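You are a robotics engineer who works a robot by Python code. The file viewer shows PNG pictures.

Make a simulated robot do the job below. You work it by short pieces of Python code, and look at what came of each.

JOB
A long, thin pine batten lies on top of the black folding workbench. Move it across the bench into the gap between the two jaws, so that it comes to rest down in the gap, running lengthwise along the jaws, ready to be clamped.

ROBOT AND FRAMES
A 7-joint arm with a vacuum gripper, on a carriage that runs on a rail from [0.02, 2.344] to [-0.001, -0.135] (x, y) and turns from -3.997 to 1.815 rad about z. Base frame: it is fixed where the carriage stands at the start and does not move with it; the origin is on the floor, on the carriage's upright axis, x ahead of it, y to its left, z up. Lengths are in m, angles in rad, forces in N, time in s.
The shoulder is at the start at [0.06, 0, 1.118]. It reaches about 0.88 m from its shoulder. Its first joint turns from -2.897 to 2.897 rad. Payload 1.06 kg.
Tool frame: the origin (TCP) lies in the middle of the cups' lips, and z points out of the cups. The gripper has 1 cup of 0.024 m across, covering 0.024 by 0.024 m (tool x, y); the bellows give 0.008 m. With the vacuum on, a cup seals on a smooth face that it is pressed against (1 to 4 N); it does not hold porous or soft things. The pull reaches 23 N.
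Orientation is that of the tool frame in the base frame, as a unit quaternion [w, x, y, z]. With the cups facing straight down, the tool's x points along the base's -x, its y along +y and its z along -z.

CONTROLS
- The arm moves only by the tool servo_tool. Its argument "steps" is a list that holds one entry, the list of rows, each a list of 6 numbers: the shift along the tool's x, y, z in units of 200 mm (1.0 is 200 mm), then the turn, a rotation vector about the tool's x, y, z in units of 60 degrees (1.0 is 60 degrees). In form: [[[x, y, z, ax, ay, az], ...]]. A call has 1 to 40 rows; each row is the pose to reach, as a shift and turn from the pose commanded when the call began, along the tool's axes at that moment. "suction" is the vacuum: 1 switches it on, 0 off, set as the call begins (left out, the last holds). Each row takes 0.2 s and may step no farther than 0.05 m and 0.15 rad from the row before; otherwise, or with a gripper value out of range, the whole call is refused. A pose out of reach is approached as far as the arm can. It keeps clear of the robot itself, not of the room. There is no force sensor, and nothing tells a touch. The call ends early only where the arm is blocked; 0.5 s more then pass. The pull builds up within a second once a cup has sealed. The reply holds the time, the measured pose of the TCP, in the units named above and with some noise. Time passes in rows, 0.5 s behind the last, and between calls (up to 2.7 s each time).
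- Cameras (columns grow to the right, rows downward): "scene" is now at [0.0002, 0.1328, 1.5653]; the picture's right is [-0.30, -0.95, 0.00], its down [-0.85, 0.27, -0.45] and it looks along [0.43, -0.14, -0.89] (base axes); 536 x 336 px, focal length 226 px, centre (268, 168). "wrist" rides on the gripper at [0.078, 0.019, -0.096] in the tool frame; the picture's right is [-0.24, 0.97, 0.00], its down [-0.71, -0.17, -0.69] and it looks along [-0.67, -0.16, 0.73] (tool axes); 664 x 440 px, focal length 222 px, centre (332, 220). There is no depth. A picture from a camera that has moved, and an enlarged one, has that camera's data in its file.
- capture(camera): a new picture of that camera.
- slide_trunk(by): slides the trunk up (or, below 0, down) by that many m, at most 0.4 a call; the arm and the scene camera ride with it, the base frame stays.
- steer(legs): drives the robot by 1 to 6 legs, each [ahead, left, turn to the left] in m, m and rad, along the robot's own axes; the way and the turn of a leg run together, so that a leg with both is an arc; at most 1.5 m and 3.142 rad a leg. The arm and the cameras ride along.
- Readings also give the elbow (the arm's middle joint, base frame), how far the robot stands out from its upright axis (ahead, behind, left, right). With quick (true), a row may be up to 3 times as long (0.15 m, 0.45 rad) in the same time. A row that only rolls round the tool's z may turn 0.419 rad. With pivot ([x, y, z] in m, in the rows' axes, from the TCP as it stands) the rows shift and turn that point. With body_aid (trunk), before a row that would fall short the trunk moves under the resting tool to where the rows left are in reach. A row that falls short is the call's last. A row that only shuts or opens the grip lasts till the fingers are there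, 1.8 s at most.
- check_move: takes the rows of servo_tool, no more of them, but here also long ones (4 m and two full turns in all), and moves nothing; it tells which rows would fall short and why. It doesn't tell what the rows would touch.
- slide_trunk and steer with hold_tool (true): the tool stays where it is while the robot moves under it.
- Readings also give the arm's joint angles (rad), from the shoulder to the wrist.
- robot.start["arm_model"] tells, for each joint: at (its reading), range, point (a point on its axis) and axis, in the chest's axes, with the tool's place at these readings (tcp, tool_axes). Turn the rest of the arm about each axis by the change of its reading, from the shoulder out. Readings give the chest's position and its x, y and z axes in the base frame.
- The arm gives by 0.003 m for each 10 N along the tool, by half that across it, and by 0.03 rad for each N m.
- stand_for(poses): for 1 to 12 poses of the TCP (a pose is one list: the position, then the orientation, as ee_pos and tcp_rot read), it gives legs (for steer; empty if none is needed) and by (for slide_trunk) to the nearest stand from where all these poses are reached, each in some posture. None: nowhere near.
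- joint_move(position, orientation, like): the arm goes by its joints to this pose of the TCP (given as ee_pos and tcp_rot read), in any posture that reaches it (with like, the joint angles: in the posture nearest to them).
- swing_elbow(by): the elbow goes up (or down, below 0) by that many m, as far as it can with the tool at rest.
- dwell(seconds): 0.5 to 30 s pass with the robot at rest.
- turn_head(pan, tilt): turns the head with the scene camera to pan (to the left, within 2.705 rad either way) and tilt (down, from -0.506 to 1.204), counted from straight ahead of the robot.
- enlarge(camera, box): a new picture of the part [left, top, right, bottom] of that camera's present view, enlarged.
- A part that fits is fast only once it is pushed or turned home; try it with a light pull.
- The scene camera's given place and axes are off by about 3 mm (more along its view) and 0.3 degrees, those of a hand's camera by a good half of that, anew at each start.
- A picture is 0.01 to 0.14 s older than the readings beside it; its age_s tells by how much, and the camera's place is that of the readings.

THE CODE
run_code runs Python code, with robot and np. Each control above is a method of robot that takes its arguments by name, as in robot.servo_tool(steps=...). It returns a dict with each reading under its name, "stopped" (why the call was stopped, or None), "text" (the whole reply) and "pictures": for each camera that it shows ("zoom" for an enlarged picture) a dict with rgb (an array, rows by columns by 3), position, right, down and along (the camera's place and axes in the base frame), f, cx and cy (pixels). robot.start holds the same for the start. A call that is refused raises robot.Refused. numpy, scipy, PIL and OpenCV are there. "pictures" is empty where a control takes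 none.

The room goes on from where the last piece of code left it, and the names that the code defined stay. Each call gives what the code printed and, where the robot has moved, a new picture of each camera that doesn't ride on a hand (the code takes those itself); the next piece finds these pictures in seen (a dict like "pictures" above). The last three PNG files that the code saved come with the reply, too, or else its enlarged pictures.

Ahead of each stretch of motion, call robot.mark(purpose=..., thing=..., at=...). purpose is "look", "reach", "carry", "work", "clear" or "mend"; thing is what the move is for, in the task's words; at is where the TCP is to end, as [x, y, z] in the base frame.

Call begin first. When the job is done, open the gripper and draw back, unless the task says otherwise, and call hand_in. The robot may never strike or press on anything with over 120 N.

Request:
begin()

```text
The code runs in /workdir/runs/start0.
time_s: 0.0
ee_pos: [0.462, -0.1798, 1.056]
tcp_rot: [0.0, 0.0, 1.0, 0.0]
joint angles: [0.541, 0.304, 0.14, 1.881, -0.051, 0.96, -0.379]
elbow: [0.1779, -0.0653, 1.4233]
trunk travel left (down, up): [-0.525, 0.065]
robot x, y, heading: [-0.0025, -0.0002, -0.002]
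stands out: [0.515, 0.223, 2.555, 0.346]
chest position: [0.0006, -0.0002, 1.1177]
chest axes: [[1.0, 0.0, 0.0], [0.0, 1.0, 0.0], [0.0, 0.0, 1.0]]
head pan, tilt: [-0.307, 1.1]
at 0 s; pictures: scene
```

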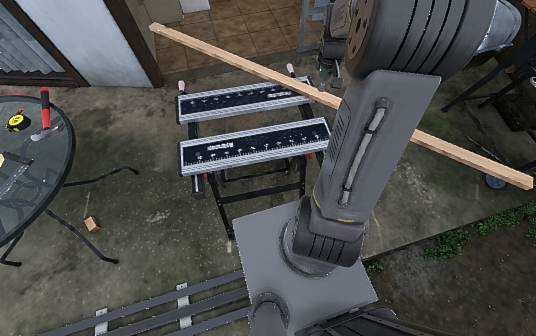

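```python
import numpy as np, json
from PIL import Image
print(robot.start.keys())
for k,v in robot.start.items():
    if k!='pictures': print(k, v)
r=robot.capture(camera='scene'); 
p=r['pictures']['scene']; print({k:v for k,v in p.items() if k!='rgb'})
Image.fromarray(p['rgb']).resize((1608,1008),Image.LANCZOS).save('s0.png')
r=robot.capture(camera='wrist'); 
w=r['pictures']['wrist']; print({k:v for k,v in w.items() if k!='rgb'})
Image.fromarray(w['rgb']).resize((1328,880),Image.LANCZOS).save('w0.png')
S0=p;W0=w
```

```text
dict_keys(['stopped', 'text', 'time_s', 'ee_pos', 'tcp_rot', 'joint angles', 'elbow', 'trunk travel left (down, up)', 'robot x, y, heading', 'stands out', 'chest position', 'chest axes', 'head pan, tilt', 'pictures', 'arm_model'])
stopped None
text time_s: 0.0
ee_pos: [0.462, -0.1798, 1.056]
tcp_rot: [0.0, 0.0, 1.0, 0.0]
joint angles: [0.541, 0.304, 0.14, 1.881, -0.051, 0.96, -0.379]
elbow: [0.1779, -0.0653, 1.4233]
trunk travel left (down, up): [-0.525, 0.065]
robot x, y, heading: [-0.0025, -0.0002, -0.002]
stands out: [0.515, 0.223, 2.555, 0.346]
chest position: [0.0006, -0.0002, 1.1177]
chest axes: [[1.0, 0.0, 0.0], [0.0, 1.0, 0.0], [0.0, 0.0, 1.0]]
head pan, tilt: [-0.307, 1.1]
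time_s 0.0
ee_pos [0.462, -0.1798, 1.056]
tcp_rot [0.0, 0.0, 1.0, 0.0]
joint angles [0.541, 0.304, 0.14, 1.881, -0.051, 0.96, -0.379]
elbow [0.1779, -0.0653, 1.4233]
trunk travel left (down, up) [-0.525, 0.065]
robot x, y, heading [-0.0025, -0.0002, -0.002]
stands out [0.515, 0.223, 2.555, 0.346]
chest position [0.0006, -0.0002, 1.1177]
chest axes [[1.0, 0.0, 0.0], [0.0, 1.0, 0.0], [0.0, 0.0, 1.0]]
head pan, tilt [-0.307, 1.1]
arm_model {'at': [0.54088, 0.30334, 0.13928, 1.88094, -0.05061, 0.96063, -0.37891], 'range': [[-2.86234, 2.86234], [-1.46608, 2.05949], [-2.56563, 2.56563], [0.03491, 2.56563], [-2.86234, 2.86234], [-2.00713, 2.00713], [-3.00197, 3.00197]], 'point': [[0.06, 0.0, -0.1637], [0.06, 0.0, 0.0], [0.0855, -0.0153, 0.0949], [0.1775, -0.0646, 0.3053], [0.2812, -0.1078, 0.2718], [0.4612, -0.1795, 0.1363], [0.4612, -0.1795, 0.0663]], 'axis': [[0.0, 0.0, -1.0], [0.5148, 0.8573, 0.0], [0.2561, -0.1538, 0.9543], [0.3963, 0.9172, 0.0414], [0.7614, -0.3031, -0.573], [0.3699, 0.9291, 0.0], [0.0, 0.0, -1.0]], 'slides': [False, False, False, False, False, False, False], 'tcp': [0.4612, -0.1795, -0.0617], 'tool_axes': [[-1.0, 0.0, 0.0], [0.0, 1.0, 0.0], [0.0, 0.0, -1.0]]}
{'position': array([2.0000e-04, 1.3280e-01, 1.5653e+00]), 'right': array([-0.3018, -0.9534,  0.    ]), 'down': array([-0.8493,  0.2689, -0.4544]), 'along': array([ 0.4332, -0.1371, -0.8908]), 'f': 225.5, 'cx': 268.0, 'cy': 168.0, 'age_s': 0.098}
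{'position': array([ 0.3835, -0.1603,  1.1521]), 'right': array([ 2.355e-01,  9.718e-01, -7.000e-04]), 'down': array([ 0.7086, -0.1713,  0.6845]), 'along': array([ 0.6651, -0.1617, -0.729 ]), 'f': 221.9, 'cx': 332.0, 'cy': 220.0, 'age_s': 0.102}
at 0 s; pictures: s0.png, w0.png
```

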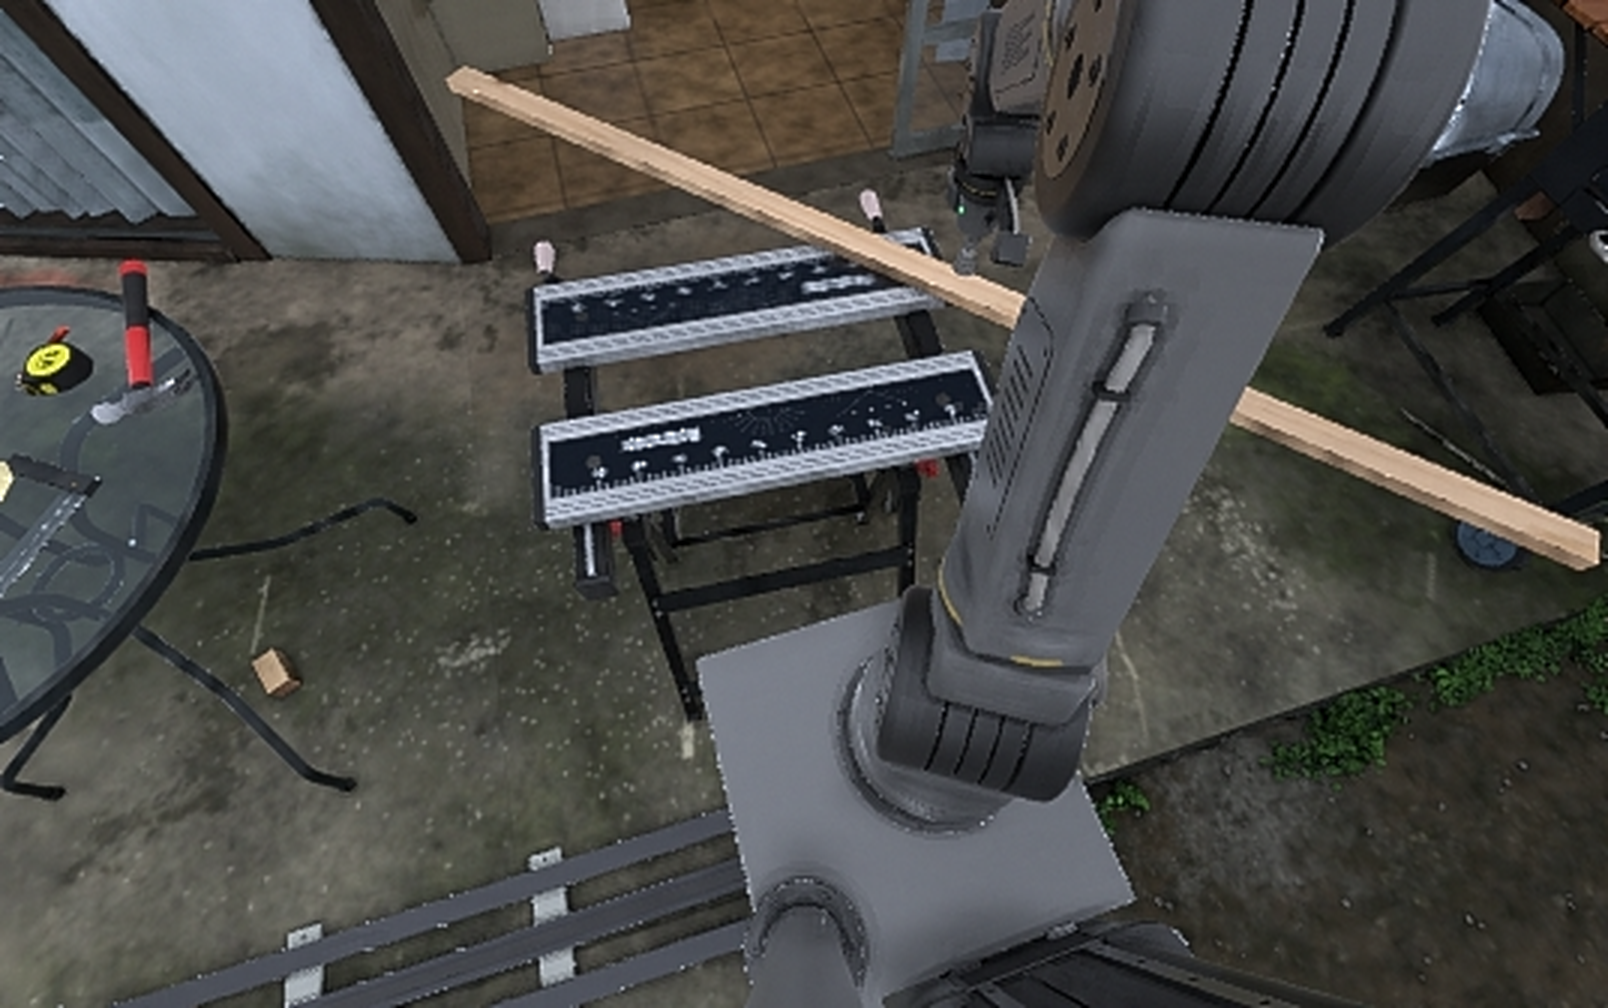

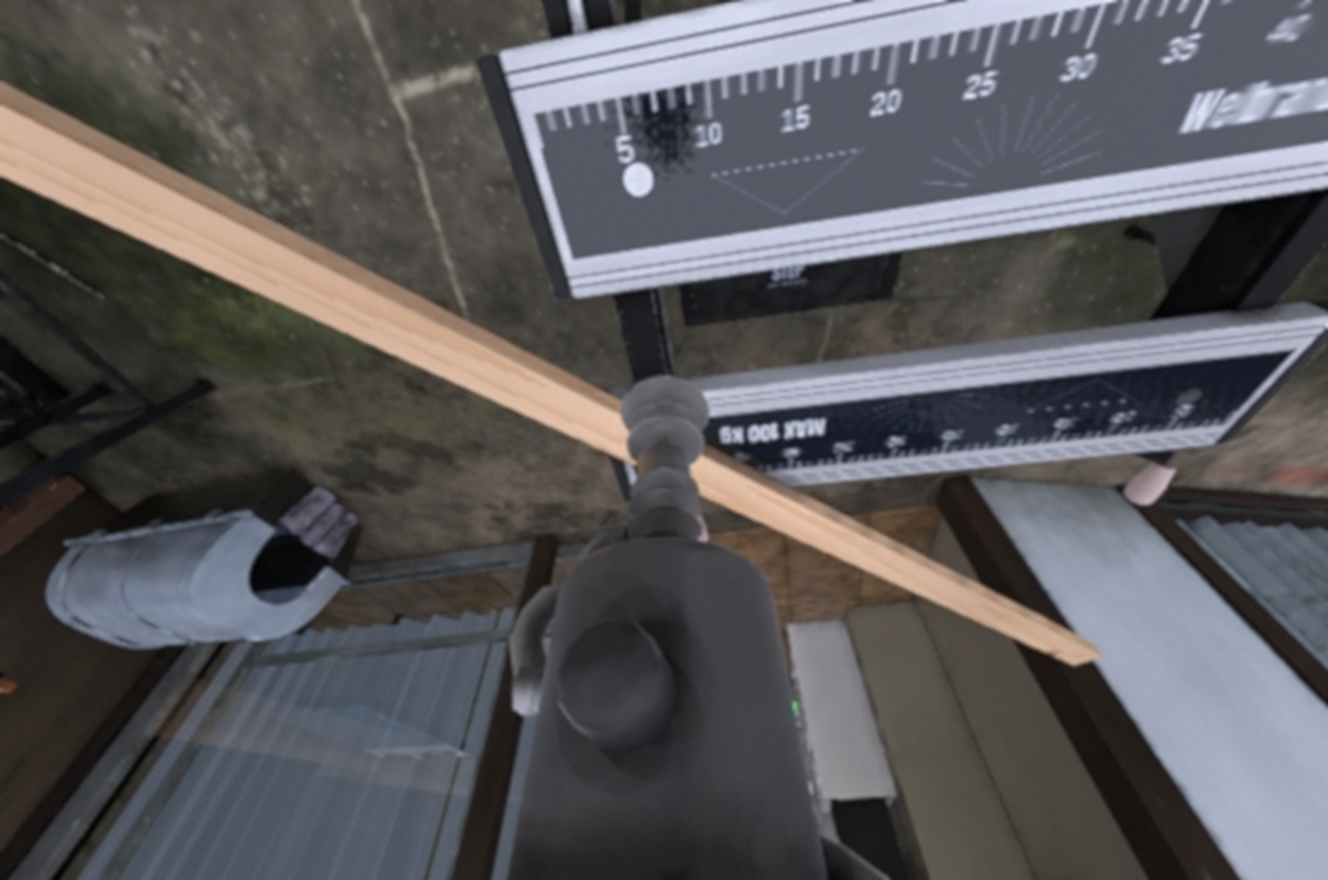

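```python
def Z(cam,box,name):
    r=robot.enlarge(camera=cam,box=box); p=r['pictures']['zoom']
    Image.fromarray(p['rgb']).save(name); print(name,p['rgb'].shape,p['f'],p['cx'],p['cy'],p['position'],p['along'])
    return p
z1=Z('scene',[165,55,345,190],'z1.png')
z2=Z('scene',[270,55,360,160],'z2.png')
z3=Z('scene',[135,10,225,70],'z3.png')
```

```text
z1.png (336, 536, 3) 561.3 300.4 281.2 [2.0000e-04 1.3280e-01 1.5653e+00] [ 0.4332 -0.1371 -0.8908]
z2.png (336, 536, 3) 721.7 117.6 361.6 [2.0000e-04 1.3280e-01 1.5653e+00] [ 0.4332 -0.1371 -0.8908]
z3.png (336, 536, 3) 1262.9 760.8 884.8 [2.0000e-04 1.3280e-01 1.5653e+00] [ 0.4332 -0.1371 -0.8908]
at 0 s; pictures: z1.png, z2.png, z3.png
```

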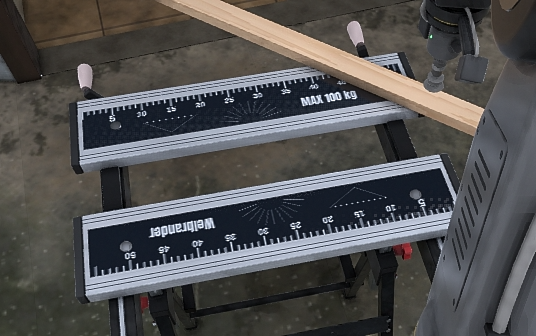

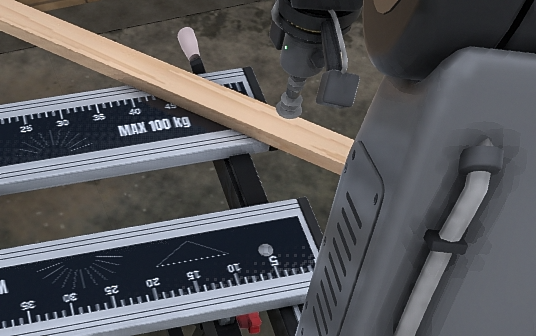

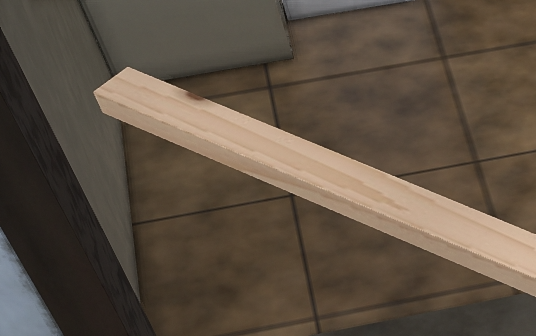

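```python
def Z(cam,box,name,k=2):
    r=robot.enlarge(camera=cam,box=box); p=r['pictures']['zoom']
    h,w=p['rgb'].shape[:2]
    Image.fromarray(p['rgb']).resize((w*k,h*k),Image.BICUBIC).save(name); print(name,p['rgb'].shape,p['f'],p['cx'],p['cy'])
    q=dict(p); q['k']=k
    return q
za=Z('scene',[447,150,536,206],'za.png')
zb=Z('scene',[165,85,254,141],'zb.png')
zc=Z('scene',[265,70,354,126],'zc.png')
```

```text
za.png (336, 536, 3) 1353.1 -1072.0 108.0
zb.png (336, 536, 3) 1353.1 619.0 498.0
zc.png (336, 536, 3) 1353.1 19.0 588.0
at 0 s; pictures: za.png, zb.png, zc.png
```

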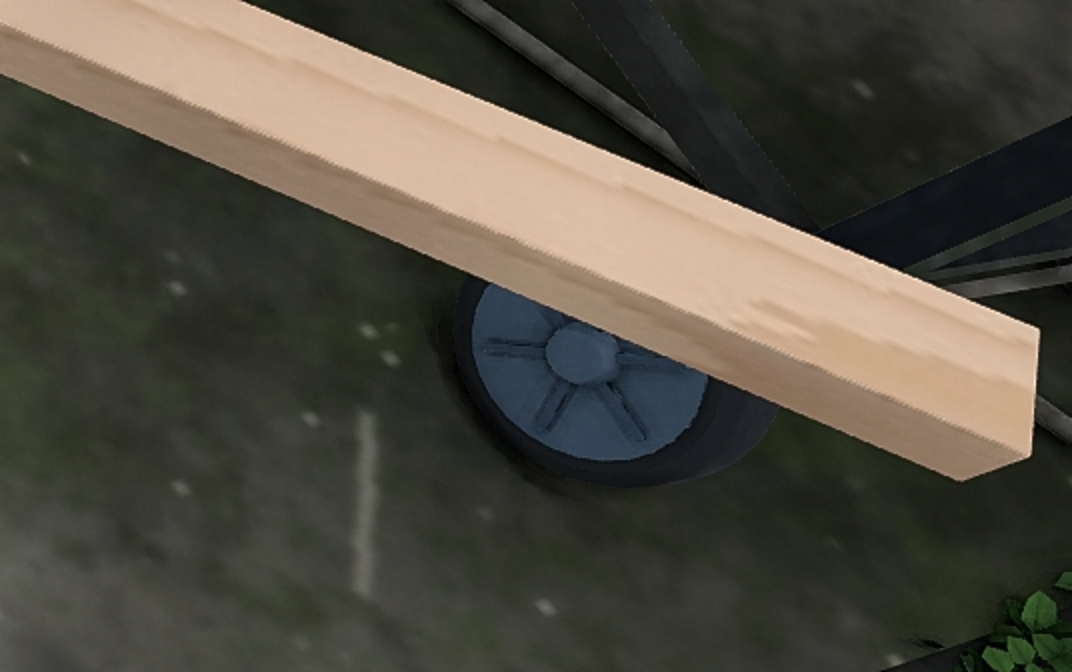

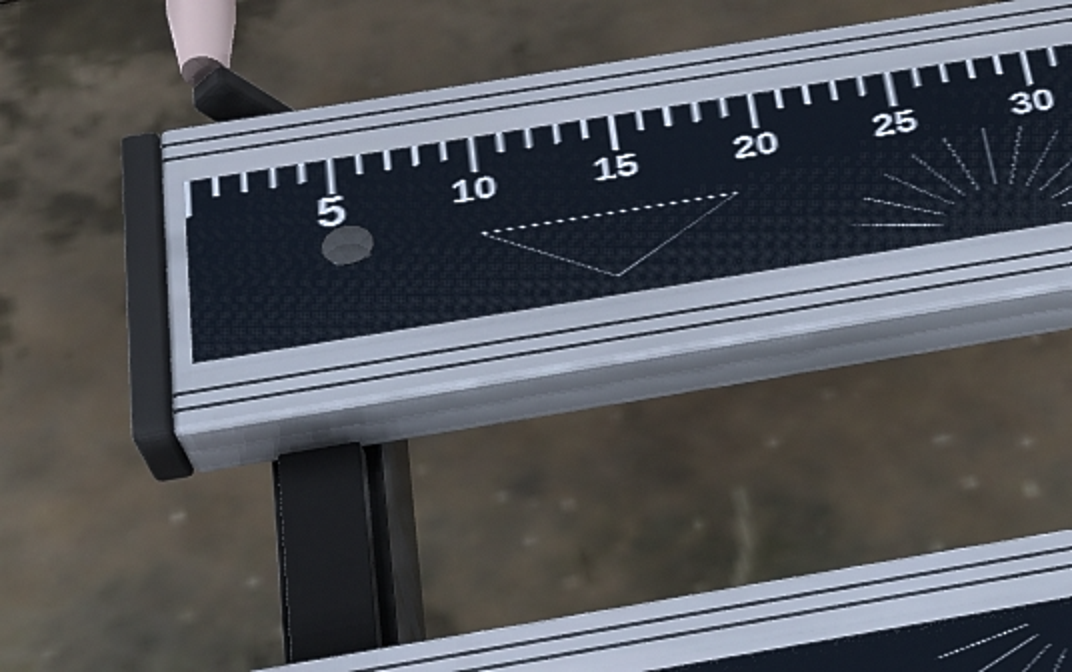

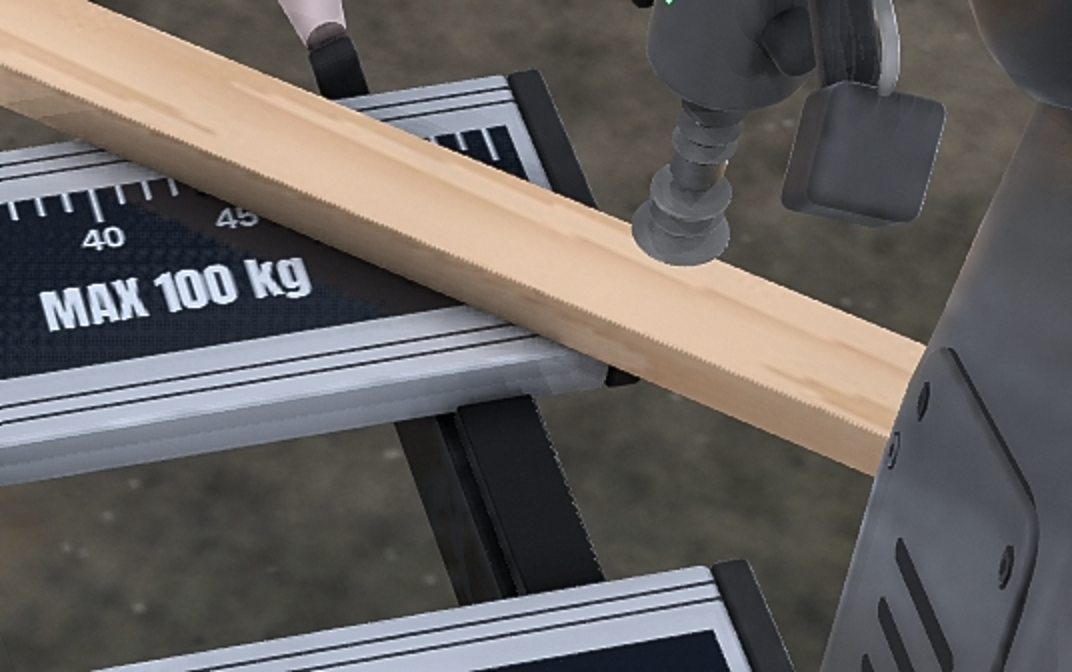

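```python
zd=Z('scene',[165,130,254,186],'zd.png')
ze=Z('scene',[265,105,354,161],'ze.png')
zf=Z('scene',[135,10,224,66],'zf.png')
```

```text
zd.png (336, 536, 3) 1353.1 619.0 228.0
ze.png (336, 536, 3) 1353.1 19.0 378.0
zf.png (336, 536, 3) 1353.1 799.0 948.0
at 0 s; pictures: zd.png, ze.png, zf.png
```

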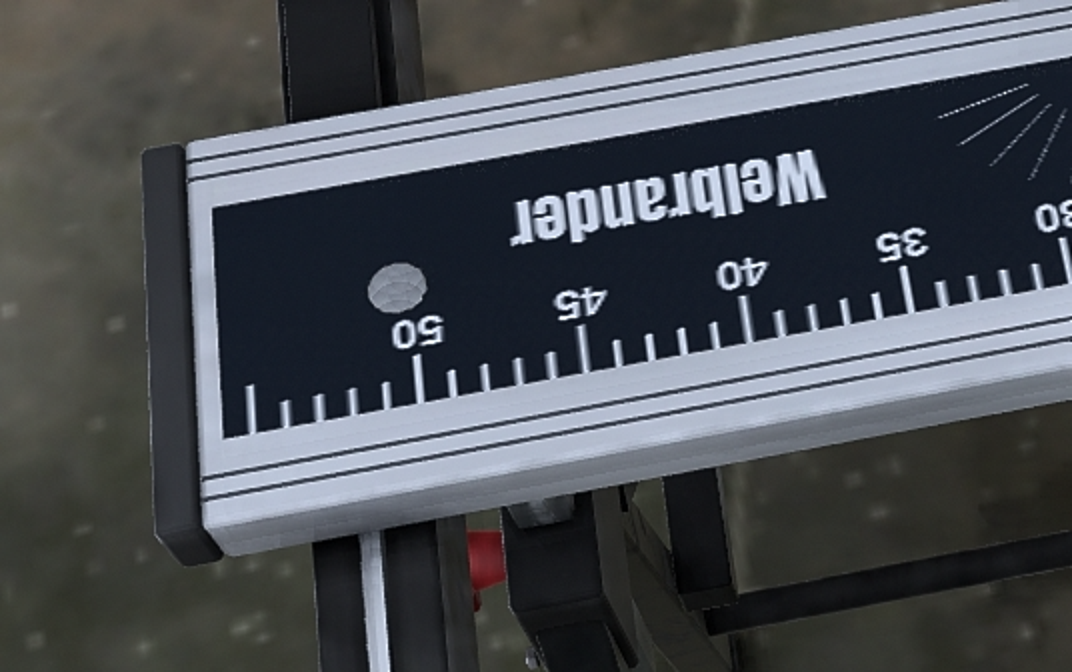

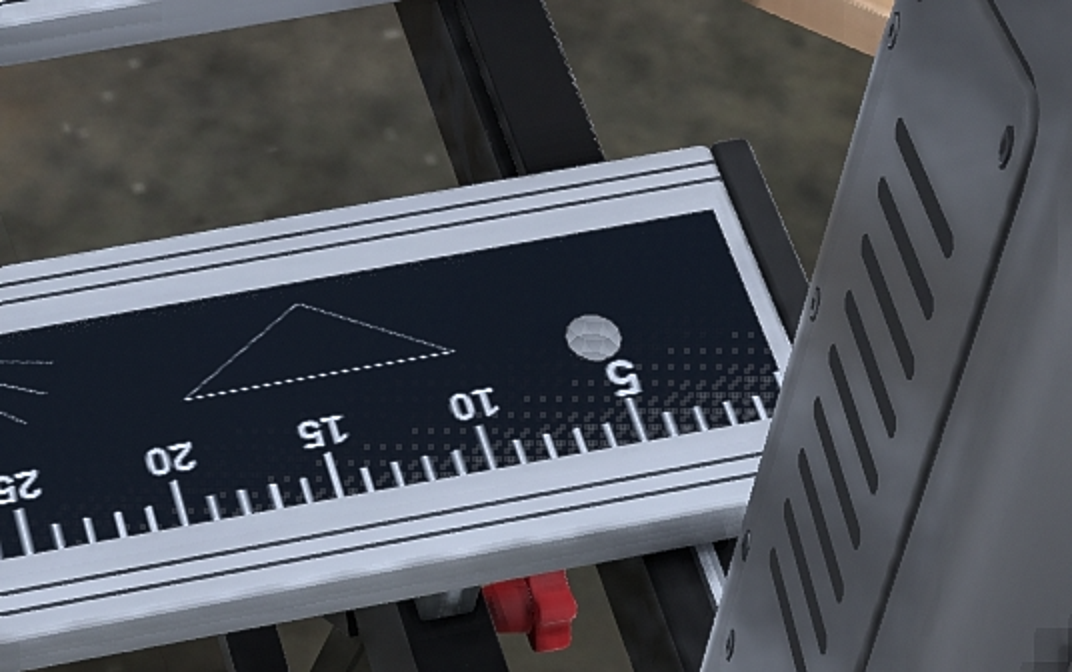

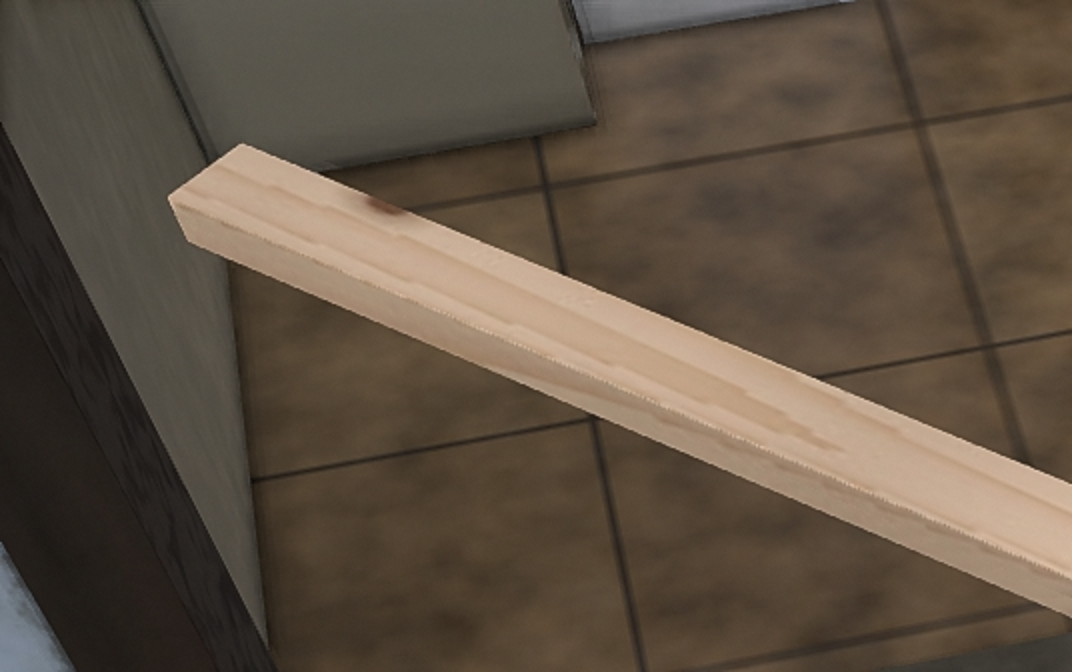

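```python
wa=Z('wrist',[230,10,450,160],'wa.png')
wb=Z('wrist',[490,130,664,260],'wb.png')
wc=Z('wrist',[470,280,580,353],'wc.png')
```

```text
wa.png (440, 664, 3) 650.9 308.5 616.0
wb.png (440, 664, 3) 751.0 -459.7 304.6
wc.png (440, 664, 3) 1337.4 -831.3 -361.6
at 0 s; pictures: wa.png, wb.png, wc.png
```

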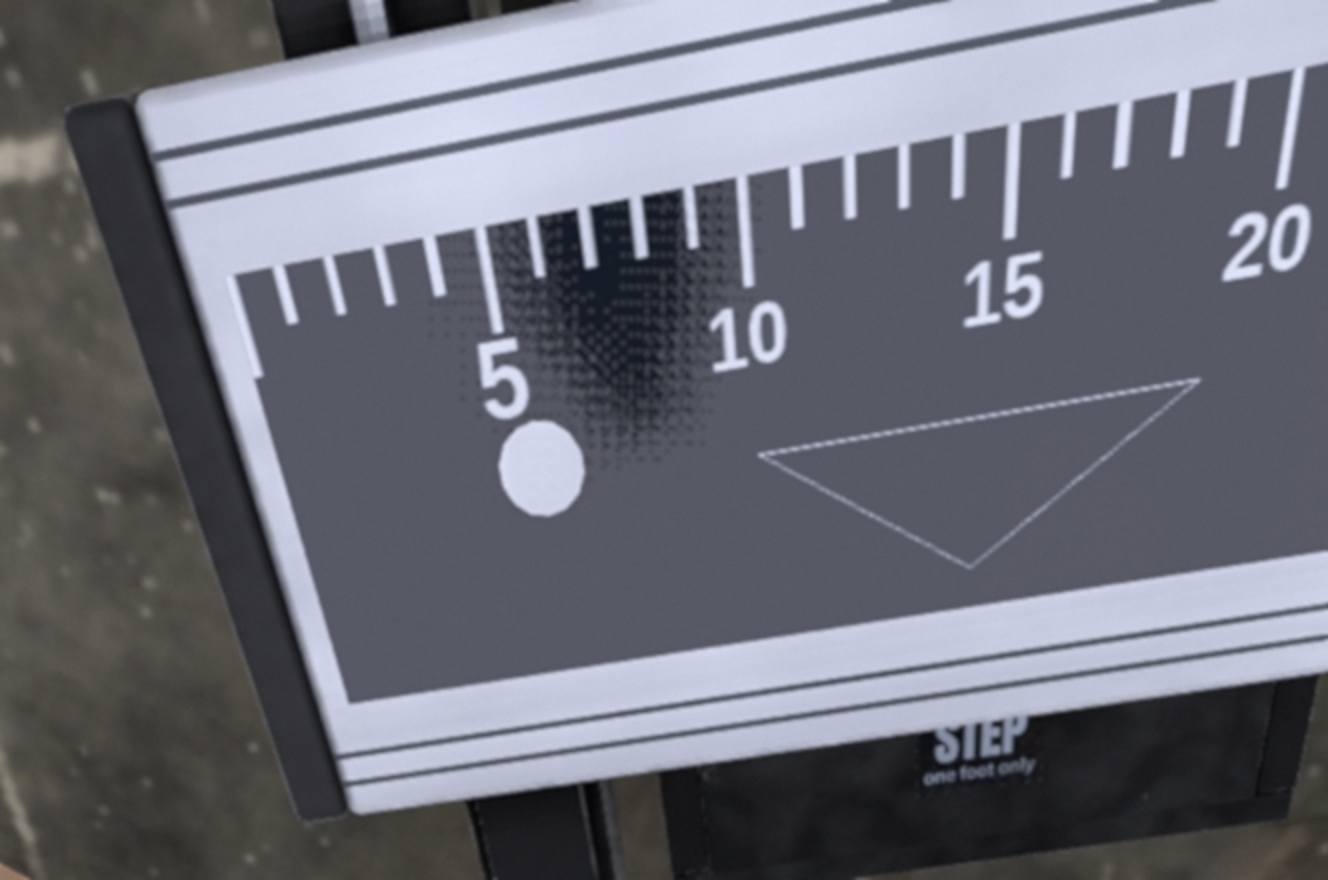

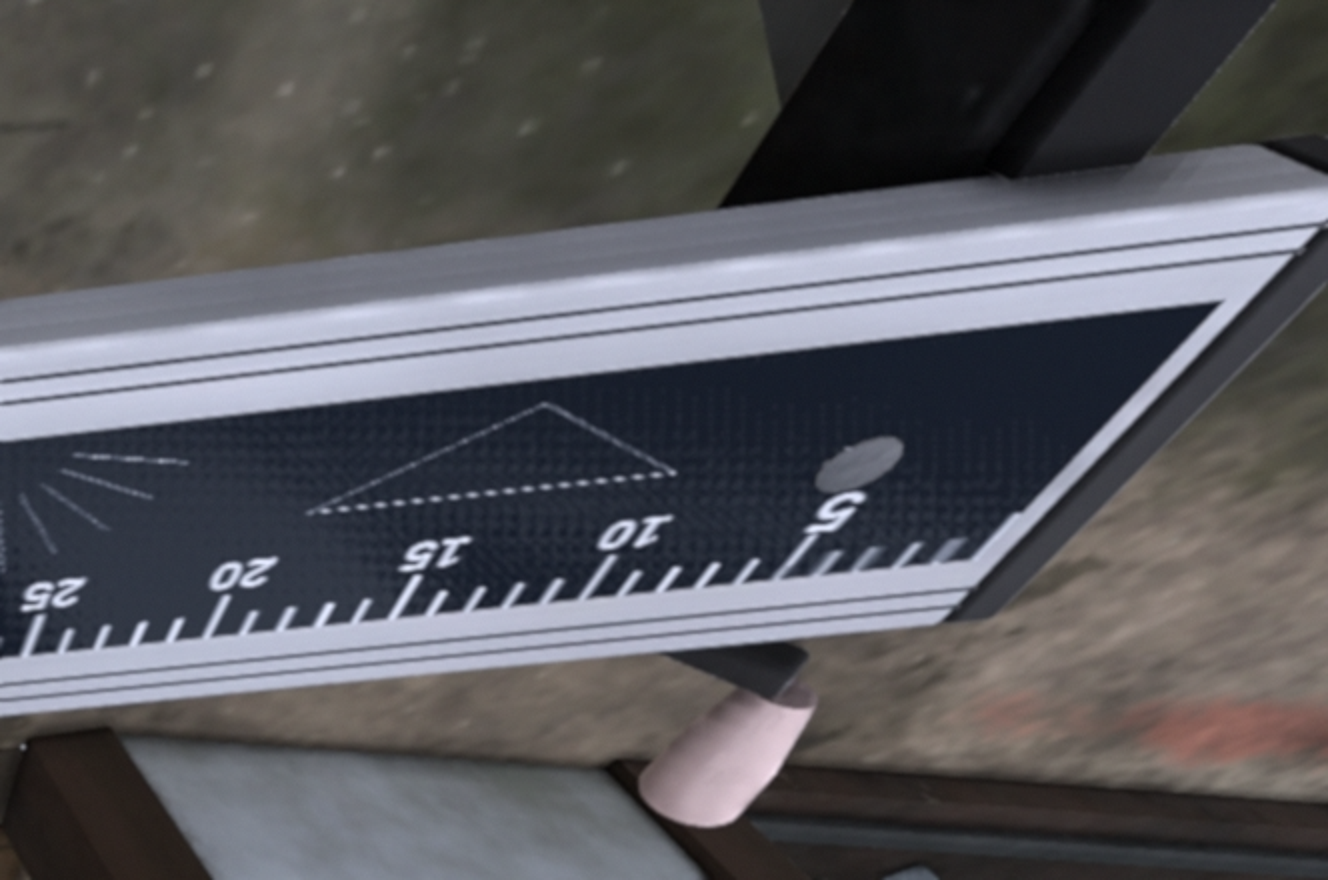

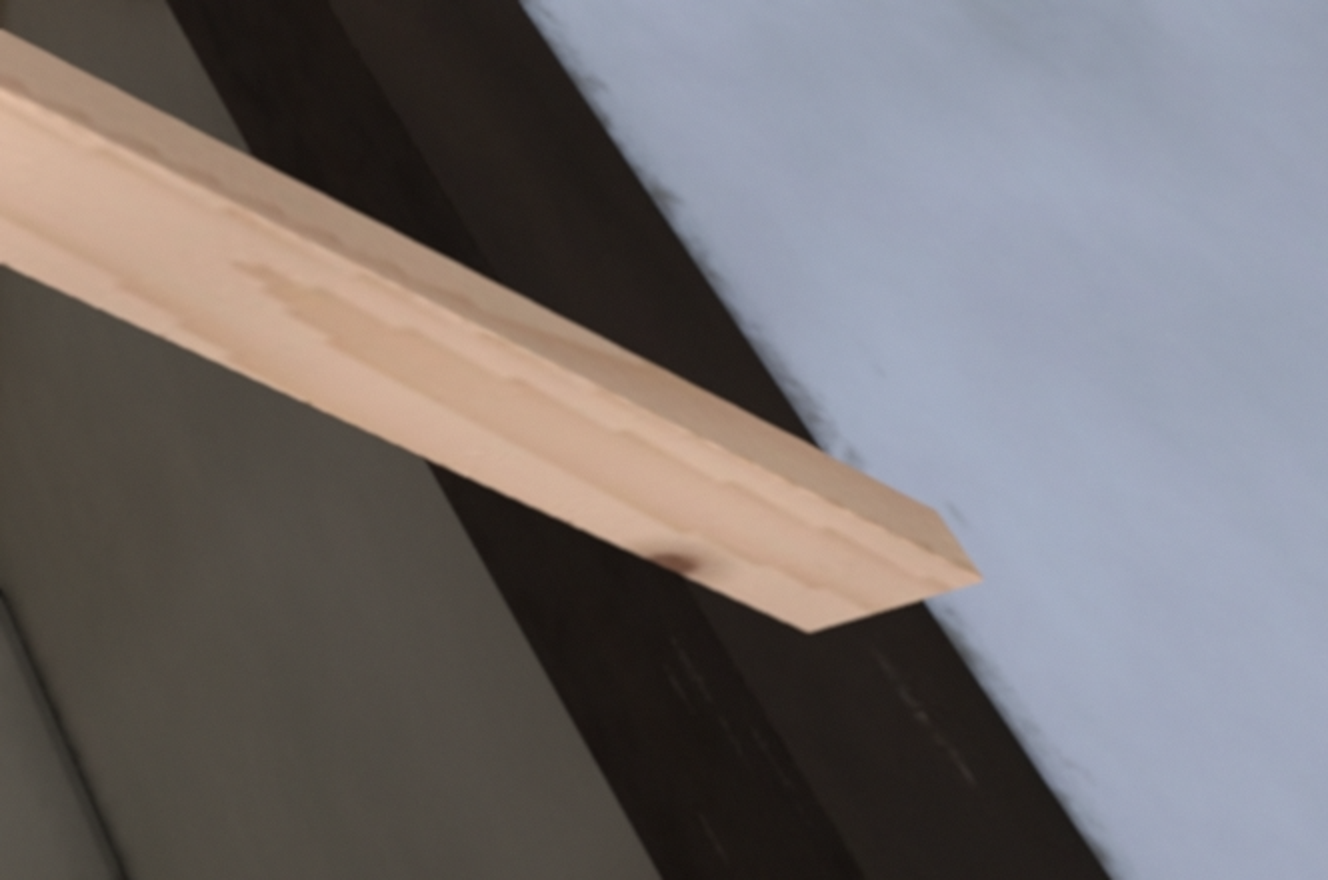

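```python
def ray(p,u,v):
    k=p.get('k',1)
    u=u/k; v=v/k
    d=np.array(p['along'])+np.array(p['right'])*(u-p['cx'])/p['f']+np.array(p['down'])*(v-p['cy'])/p['f']
    return np.array(p['position']),d/np.linalg.norm(d)
def tri(*rs):
    A=np.zeros((3,3));b=np.zeros(3)
    for o,d in rs:
        M=np.eye(3)-np.outer(d,d);A+=M;b+=M@o
    x=np.linalg.solve(A,b)
    return x,[round(float(np.linalg.norm(np.cross(x-o,d))),4) for o,d in rs]
def onz(p,u,v,z):
    o,d=ray(p,u,v); return o+d*(z-o[2])/d[2]
def proj(p,x):
    k=p.get('k',1)
    d=np.array(x)-p['position']; zz=d@p['along']
    return np.array([p['cx']+p['f']*(d@p['right'])/zz,p['cy']+p['f']*(d@p['down'])/zz])*k
np.set_printoptions(precision=4,suppress=True)
pairs={'n_dot':((ze,594,338),(wa,542,468)),
'n_tri_apex':((ze,297,304),(wa,970,568)),
'n_tri_r':((ze,455,351),(wa,758,455)),
'n_tri_l':((ze,186,399),(wa,1200,379)),
'n_blk':((ze,714,210),(wa,350,703)),
'f_dot':((zb,347,245),(wb,860,463)),
'f_apex':((zb,619,275),(wb,546,403)),
'f_tl':((zb,482,233),(wb,677,473)),
'f_tr':((zb,739,192),(wb,307,513)),
'f_blk':((zb,193,362),(wb,1225,300)),
'b_far':((zf,243,143),(wc,809,633)),
'b_near':((zf,168,197),(wc,984,577)),
'b_low':((zf,188,241),(wc,935,509)),
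}
P={}
for n,(a,b) in pairs.items():
    x,e=tri(ray(*a),ray(*b));P[n]=x;print(n,x,e)
```

```text
n_dot [ 0.446  -0.1951  0.8412] [0.0035, 0.0035]
n_tri_apex [ 0.4859 -0.1078  0.8446] [0.0026, 0.0026]
n_tri_r [ 0.4537 -0.1499  0.8433] [0.0031, 0.0031]
n_tri_l [ 0.4613 -0.0611  0.8447] [0.0024, 0.0024]
n_blk [ 0.4833 -0.2542  0.8391] [0.004, 0.004]
f_dot [0.7229 0.2291 0.8446] [0.001, 0.001]
f_apex [0.681  0.1415 0.8454] [0.0004, 0.0004]
f_tl [0.7136 0.1832 0.8457] [0.0005, 0.0005]
f_tr [0.7045 0.0937 0.8467] [0.0003, 0.0003]
f_blk [0.6878 0.2873 0.8436] [0.0009, 0.0009]
b_far [1.3229 0.3283 0.8661] [0.0037, 0.0037]
b_near [1.2949 0.3624 0.8647] [0.0041, 0.0041]
b_low [1.2954 0.3625 0.846 ] [0.0038, 0.0038]
at 0 s; pictures: none, as the robot has not moved
```

```python
zt=0.844; zbt=zt+0.020
for zt in (0.840,0.844,0.848):
    zbt=zt+0.02
    L1=onz(zf,243,143,zbt);L2=onz(zf,168,197,zbt);R1=onz(za,1040,329,zbt);R2=onz(za,1031,456,zbt)
    print(zt,L1,L2,R1,R2)
    cL=(L1+L2)/2;cR=(R1+R2)/2
    print(' len',np.linalg.norm(cL-cR),'w',np.linalg.norm(L1-L2),np.linalg.norm(R1-R2),'c',(cL+cR)/2,'ang',np.degrees(np.arctan2(*(cL-cR)[1::-1])))
    # thickness
    for (pp,top,uv) in((zf,L2,(188,241)),(za,R2,(962,481))):
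        x,e=tri(ray(pp,*uv),(top,np.array([0,0,1.])));print('  th',top[2]-x[2],e)
zt=0.844
pts={'far_in_L':(zb,176,432),'far_out_L':(zb,163,131),'far_out_R':(zc,505,76),'far_in_mid':(zc,560,348),'far_in_mid2':(zc,0,447),
'near_in_L':(zd,187,142),'near_out_L':(zd,205,527),'near_in_R':(ze,710,146),'near_in_mid':(ze,0,267),
't5':(zb,331,160),'t30':(zb,1024,52),'n50':(zd,421,402),'n5':(ze,643,441),
'capfar_out_R':(zc,538,70),'capnear_in_R':(ze,746,140),'capnear_L':(zd,143,150)}
for n,a in pts.items():
    P[n]=onz(*a,zt);print(n,P[n])
print(np.linalg.norm(P['t5']-P['t30']),np.linalg.norm(P['n50']-P['n5']))
x,e=tri(ray(zb,194,473),(P['far_in_L'],np.array([0,0,1.])));print('jaw bottom',x,e)
```

```text
0.84 [1.3417 0.3292 0.86  ] [1.3116 0.3633 0.86  ] [ 0.0333 -0.8344  0.86  ] [ 0.0031 -0.8003  0.86  ]
 len 1.7510107009379787 w 0.045463748550028396 0.04555203037926423 c [ 0.6724 -0.2356  0.86  ] ang 41.64541059975388
  th 0.018906574151152822 [0.0001, 0.0001]
  th 0.018932574819421677 [0.0, 0.0]
0.844 [1.3341 0.3281 0.864 ] [1.3042 0.362  0.864 ] [ 0.0331 -0.8289  0.864 ] [ 0.0031 -0.795   0.864 ]
 len 1.7410801142319647 w 0.04520590792306103 0.045293689075539344 c [ 0.6686 -0.2335  0.864 ] ang 41.64541059975388
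  th 0.01879934843641462 [0.0001, 0.0001]
  th 0.01882520164591006 [0.0, 0.0]
0.848 [1.3265 0.327  0.868 ] [1.2967 0.3607 0.868 ] [ 0.0329 -0.8234  0.868 ] [ 0.003  -0.7897  0.868 ]
 len 1.73114952752595 w 0.04494806729609317 0.04503534777181461 c [ 0.6648 -0.2314  0.868 ] ang 41.64541059975388
  th 0.018692122721676863 [0.0001, 0.0001]
  th 0.018717828472398557 [0.0, 0.0]
far_in_L [0.6604 0.2968 0.844 ]
far_out_L [0.7979 0.2834 0.844 ]
far_out_R [ 0.7422 -0.287   0.844 ]
far_in_mid [ 0.6093 -0.2541  0.844 ]
far_in_mid2 [ 0.6256 -0.0513  0.844 ]
near_in_L [0.5587 0.3066 0.844 ]
near_out_L [0.4206 0.3197 0.844 ]
near_in_R [ 0.5031 -0.2647  0.844 ]
near_in_mid [ 0.5272 -0.0209  0.844 ]
t5 [0.766  0.2283 0.844 ]
t30 [ 0.7422 -0.0204  0.844 ]
n50 [0.443  0.2517 0.844 ]
n5 [ 0.4001 -0.1956  0.844 ]
capfar_out_R [ 0.7414 -0.3001  0.844 ]
capnear_in_R [ 0.5018 -0.2774  0.844 ]
capnear_L [0.5599 0.3204 0.844 ]
0.24981947360637163 0.4494075716830881
jaw bottom [0.6602 0.2974 0.823 ] [0.0006, 0.0006]
at 0 s; pictures: none, as the robot has not moved
```

```python
from scipy.ndimage import map_coordinates, gaussian_filter
from scipy.optimize import least_squares
from scipy.spatial.transform import Rotation as Rot
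def Zq(cam,box):
    r=robot.enlarge(camera=cam,box=[int(b) for b in box]); q=dict(r['pictures']['zoom']); q['k']=1; q['cam']=cam; return q
def show(p,name,k=2):
    h,w=p['rgb'].shape[:2]; Image.fromarray(p['rgb']).resize((w*k,h*k),Image.BICUBIC).save(name)
sz=[Zq('scene',b) for b in ([135,10,224,66],[205,40,294,96],[265,70,354,126],[400,120,489,176],[447,150,536,206])]
wz=[Zq('wrist',b) for b in ([0,30,111,103],[95,80,206,153],[200,150,311,223],[275,175,386,248],[350,215,461,288],[470,280,581,353])]
show(wz[3],'a.png'); show(wz[4],'b.png'); show(wz[0],'c.png')
```

```text
at 0 s; pictures: a.png, b.png, c.png
```

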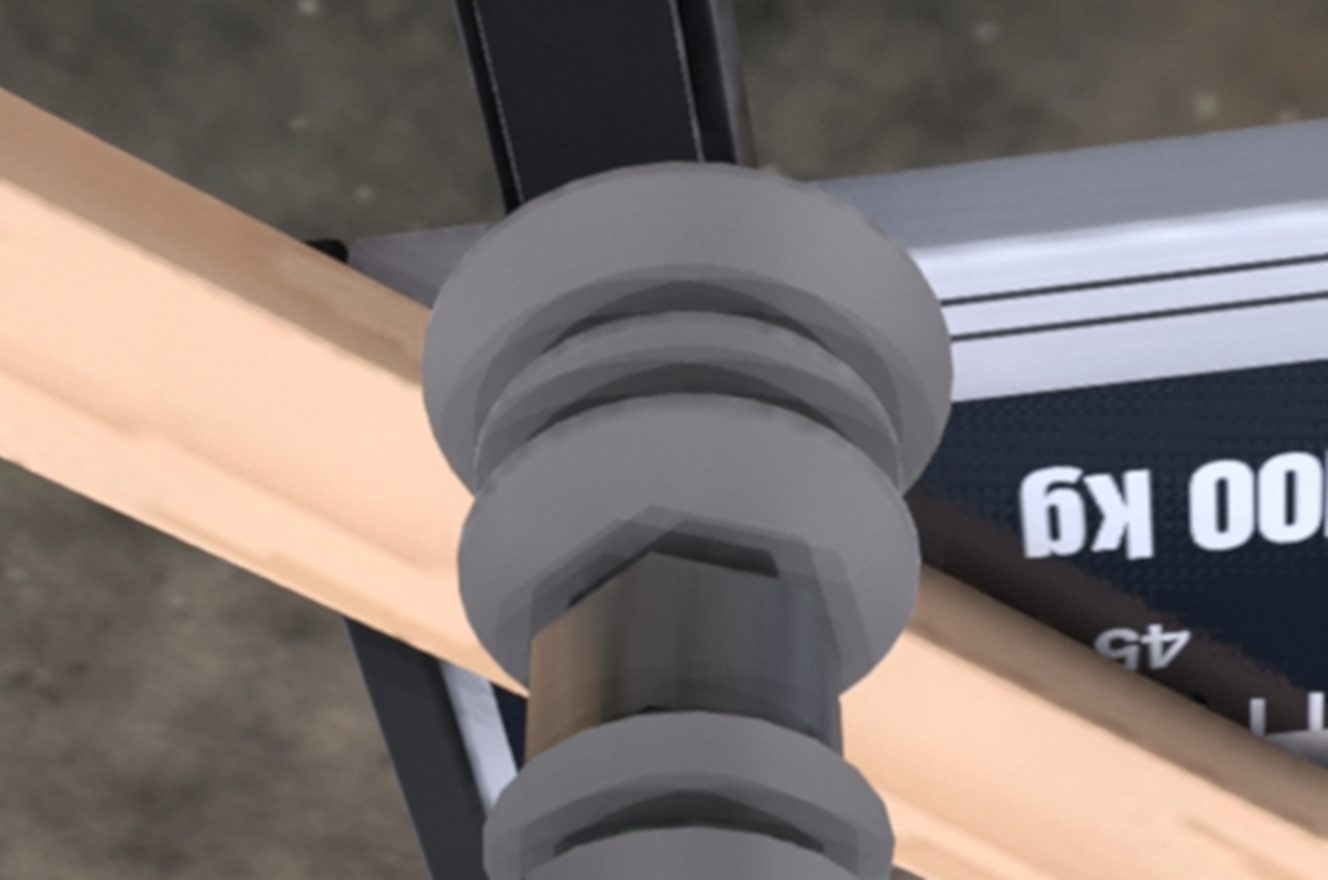

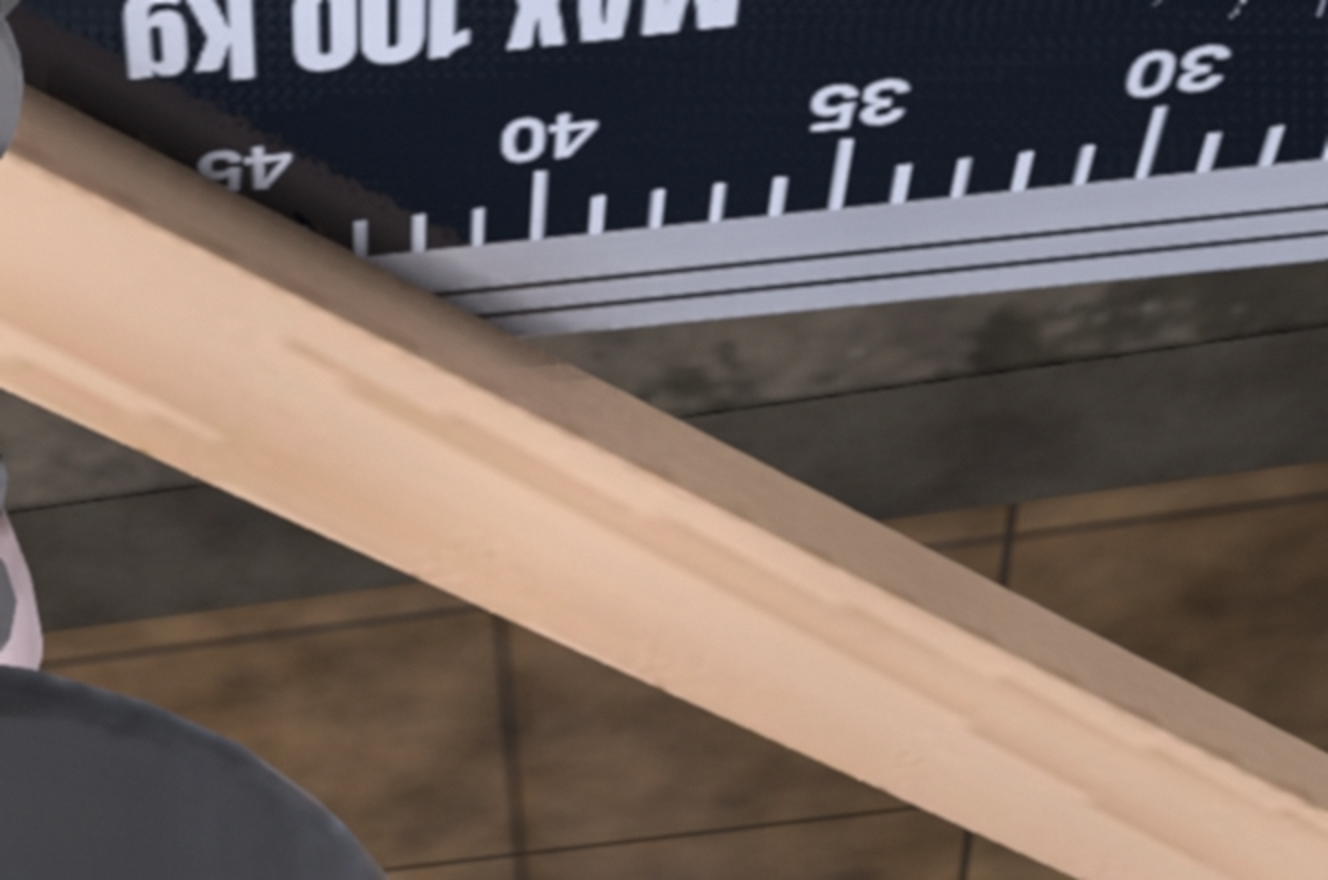

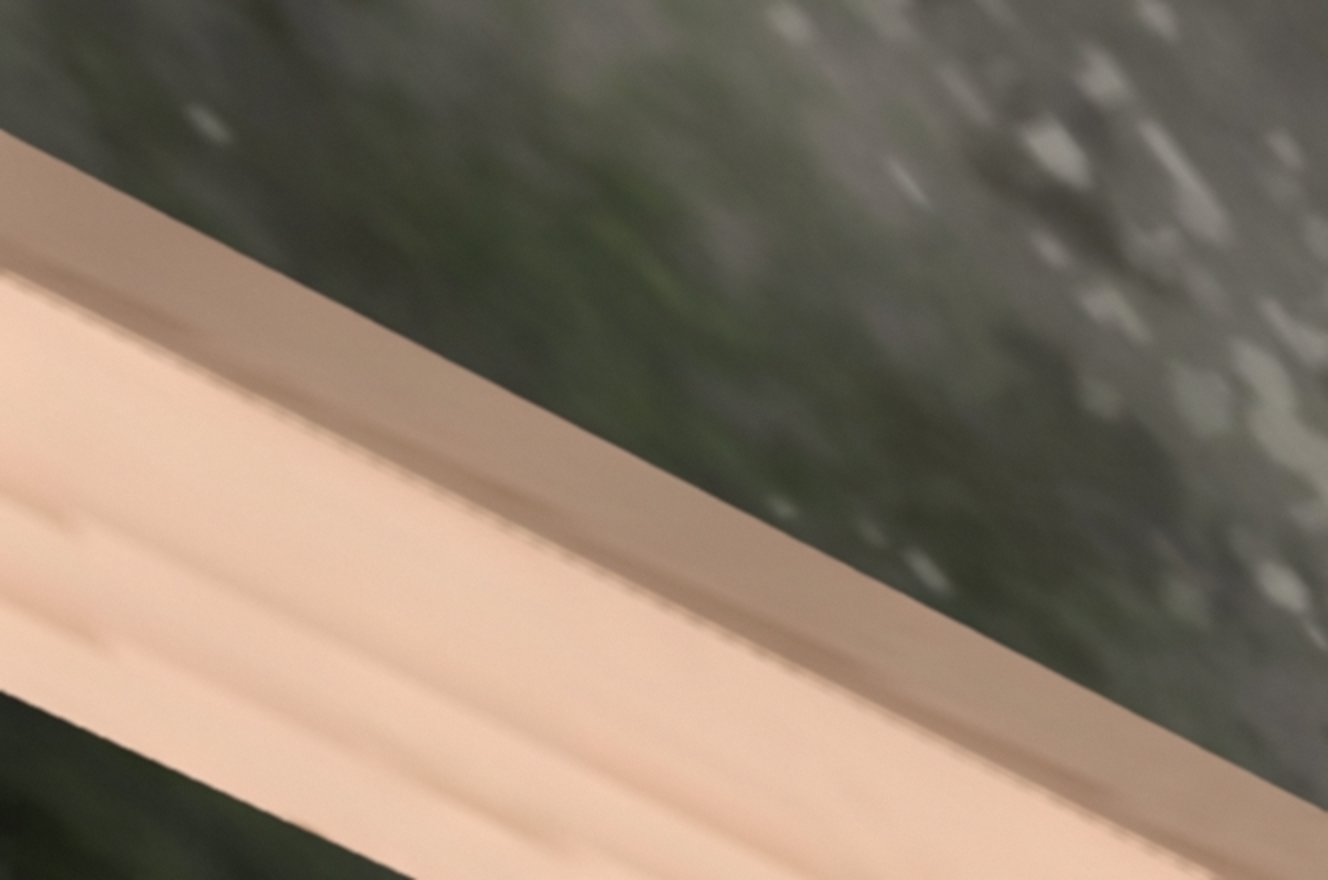

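```python
def full(p,u,v):  # normalized image coords
    k=p.get('k',1); return np.array([(u/k-p['cx'])/p['f'],(v/k-p['cy'])/p['f']])
def campose(p,d):
    R=np.array([p['right'],p['down'],p['along']]).T
    U,_,Vt=np.linalg.svd(R);R=U@Vt
    return np.array(p['position'])+d[:3],Rot.from_rotvec(d[3:6]).as_matrix()@R
def pn(cp,X):
    q=(np.atleast_2d(X)-cp[0])@cp[1]; return q[:,:2]/q[:,2:]
def edgepts(p,a,b,n=30,hw=5,chan='lum',thr=12):
    im=p['rgb'].astype(float); g=im[...,0] if chan=='lum' else (im[...,0]-im[...,2])
    a=np.array(a,float);b=np.array(b,float);t=(b-a)/np.linalg.norm(b-a);nn=np.array([-t[1],t[0]])
    out=[];H,W=g.shape
    s=np.arange(-hw,hw+.01,.25)
    for l in np.linspace(0,1,n):
        c=a+(b-a)*l
        if not(hw+4<c[0]<W-hw-4 and hw+4<c[1]<H-hw-4): continue
        pr=0
        for o in(-2,-1,0,1,2):
            q=c[None]+s[:,None]*nn+o*t
            pr=pr+map_coordinates(g,[q[:,1]-.5,q[:,0]-.5],order=1)/5
        d=np.abs(np.gradient(pr,s)); i=d.argmax()
        if d[i]<thr or i<4 or i>len(s)-5: continue
        m=(np.abs(s-s[i])<2)&(d>0.4*d[i]); w=d[m]-0.4*d[i]
        out.append(c+nn*(s[m]@w/w.sum()))
    return np.array(out).reshape(-1,2)
def bat(b):
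    cx,cy,yaw,L,W,T,z=b[:7]; e=np.array([np.cos(yaw),np.sin(yaw),0]);f=np.array([np.sin(yaw),-np.cos(yaw),0]) # f: far/right side
    c=np.array([cx,cy,z]);Zv=np.array([0,0,T])
    C=lambda s,t,h:c+s*L/2*e+t*W/2*f+h*Zv
    return {'farT':(C(-1,1,1),C(1,1,1)),'nearB':(C(-1,-1,0),C(1,-1,0)),'endL':(C(1,1,1),C(1,-1,1)),'endR':(C(-1,1,1),C(-1,-1,1)),'vL':(C(1,-1,1),C(1,-1,0)),'vR':(C(-1,-1,1),C(-1,-1,0))}
b0=np.array([0.6686,-0.2335,np.radians(41.645),1.741,0.0452,0.0188,0.845])
E=[] # cam, edge, normalized pts
def addE(p,cam,name,a,b,n=30,**kw):
    q=edgepts(p,np.array(a)/2,np.array(b)/2,n,**kw)
    if len(q)>3:
        # robust line check
        m=q.mean(0);_,_,Vt=np.linalg.svd(q-m);r=(q-m)@Vt[1];ok=np.abs(r-np.median(r))<0.7
        q=q[ok]; print(cam,name,len(q),round(float(r[ok].std()),2))
        E.append((cam,name,np.array([[(u-p['cx'])/p['f'],(v-p['cy'])/p['f']] for u,v in q])))
addE(zf,'s','farT',(260,150),(1060,480)); addE(zf,'s','nearB',(205,248),(1060,611))
addE(zf,'s','endL',(232,151),(179,189),10); addE(zf,'s','vL',(172,206),(184,232),8)
addE(za,'s','farT',(260,8),(1020,321)); addE(za,'s','nearB',(20,82),(940,472))
addE(za,'s','endR',(1039,340),(1034,385),8,hw=4); addE(za,'s','endR',(1033,430),(1031,448),5,hw=4); addE(za,'s','vR',(1022,459),(972,477),10)
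addE(zc,'s','farT',(110,6),(300,85));addE(zc,'s','farT',(740,267),(910,338)); addE(zc,'s','nearB',(655,385),(860,471))
addE(wc,'w','farT',(10,268),(790,624)); addE(wc,'w','nearB',(20,39),(780,429))
addE(wc,'w','endL',(825,628),(915,599),10); addE(wc,'w','vL',(942,519),(976,566),10,chan='rb',thr=6)
addE(wz[0],'w','farT',(15,697),(390,870)); addE(wz[0],'w','nearB',(20,140),(1310,803))
addE(wz[3],'w','farT',(15,464),(330,606)); addE(wz[3],'w','nearB',(20,98),(290,236))
addE(wz[4],'w','farT',(15,395),(1050,868)); addE(wz[4],'w','nearB',(590,372),(1310,745))
```

```text
s farT 28 0.05
s nearB 29 0.05
s endL 10 0.04
s vL 8 0.06
s farT 29 0.05
s nearB 30 0.07
s endR 8 0.09
s endR 5 0.08
s vR 10 0.04
s farT 25 0.04
s farT 30 0.04
s nearB 30 0.04
w farT 29 0.12
w nearB 30 0.11
w endL 10 0.03
w vL 10 0.05
w farT 27 0.09
w nearB 29 0.09
w farT 29 0.07
w nearB 30 0.09
w farT 28 0.1
w nearB 29 0.1
at 0 s; pictures: none, as the robot has not moved
```

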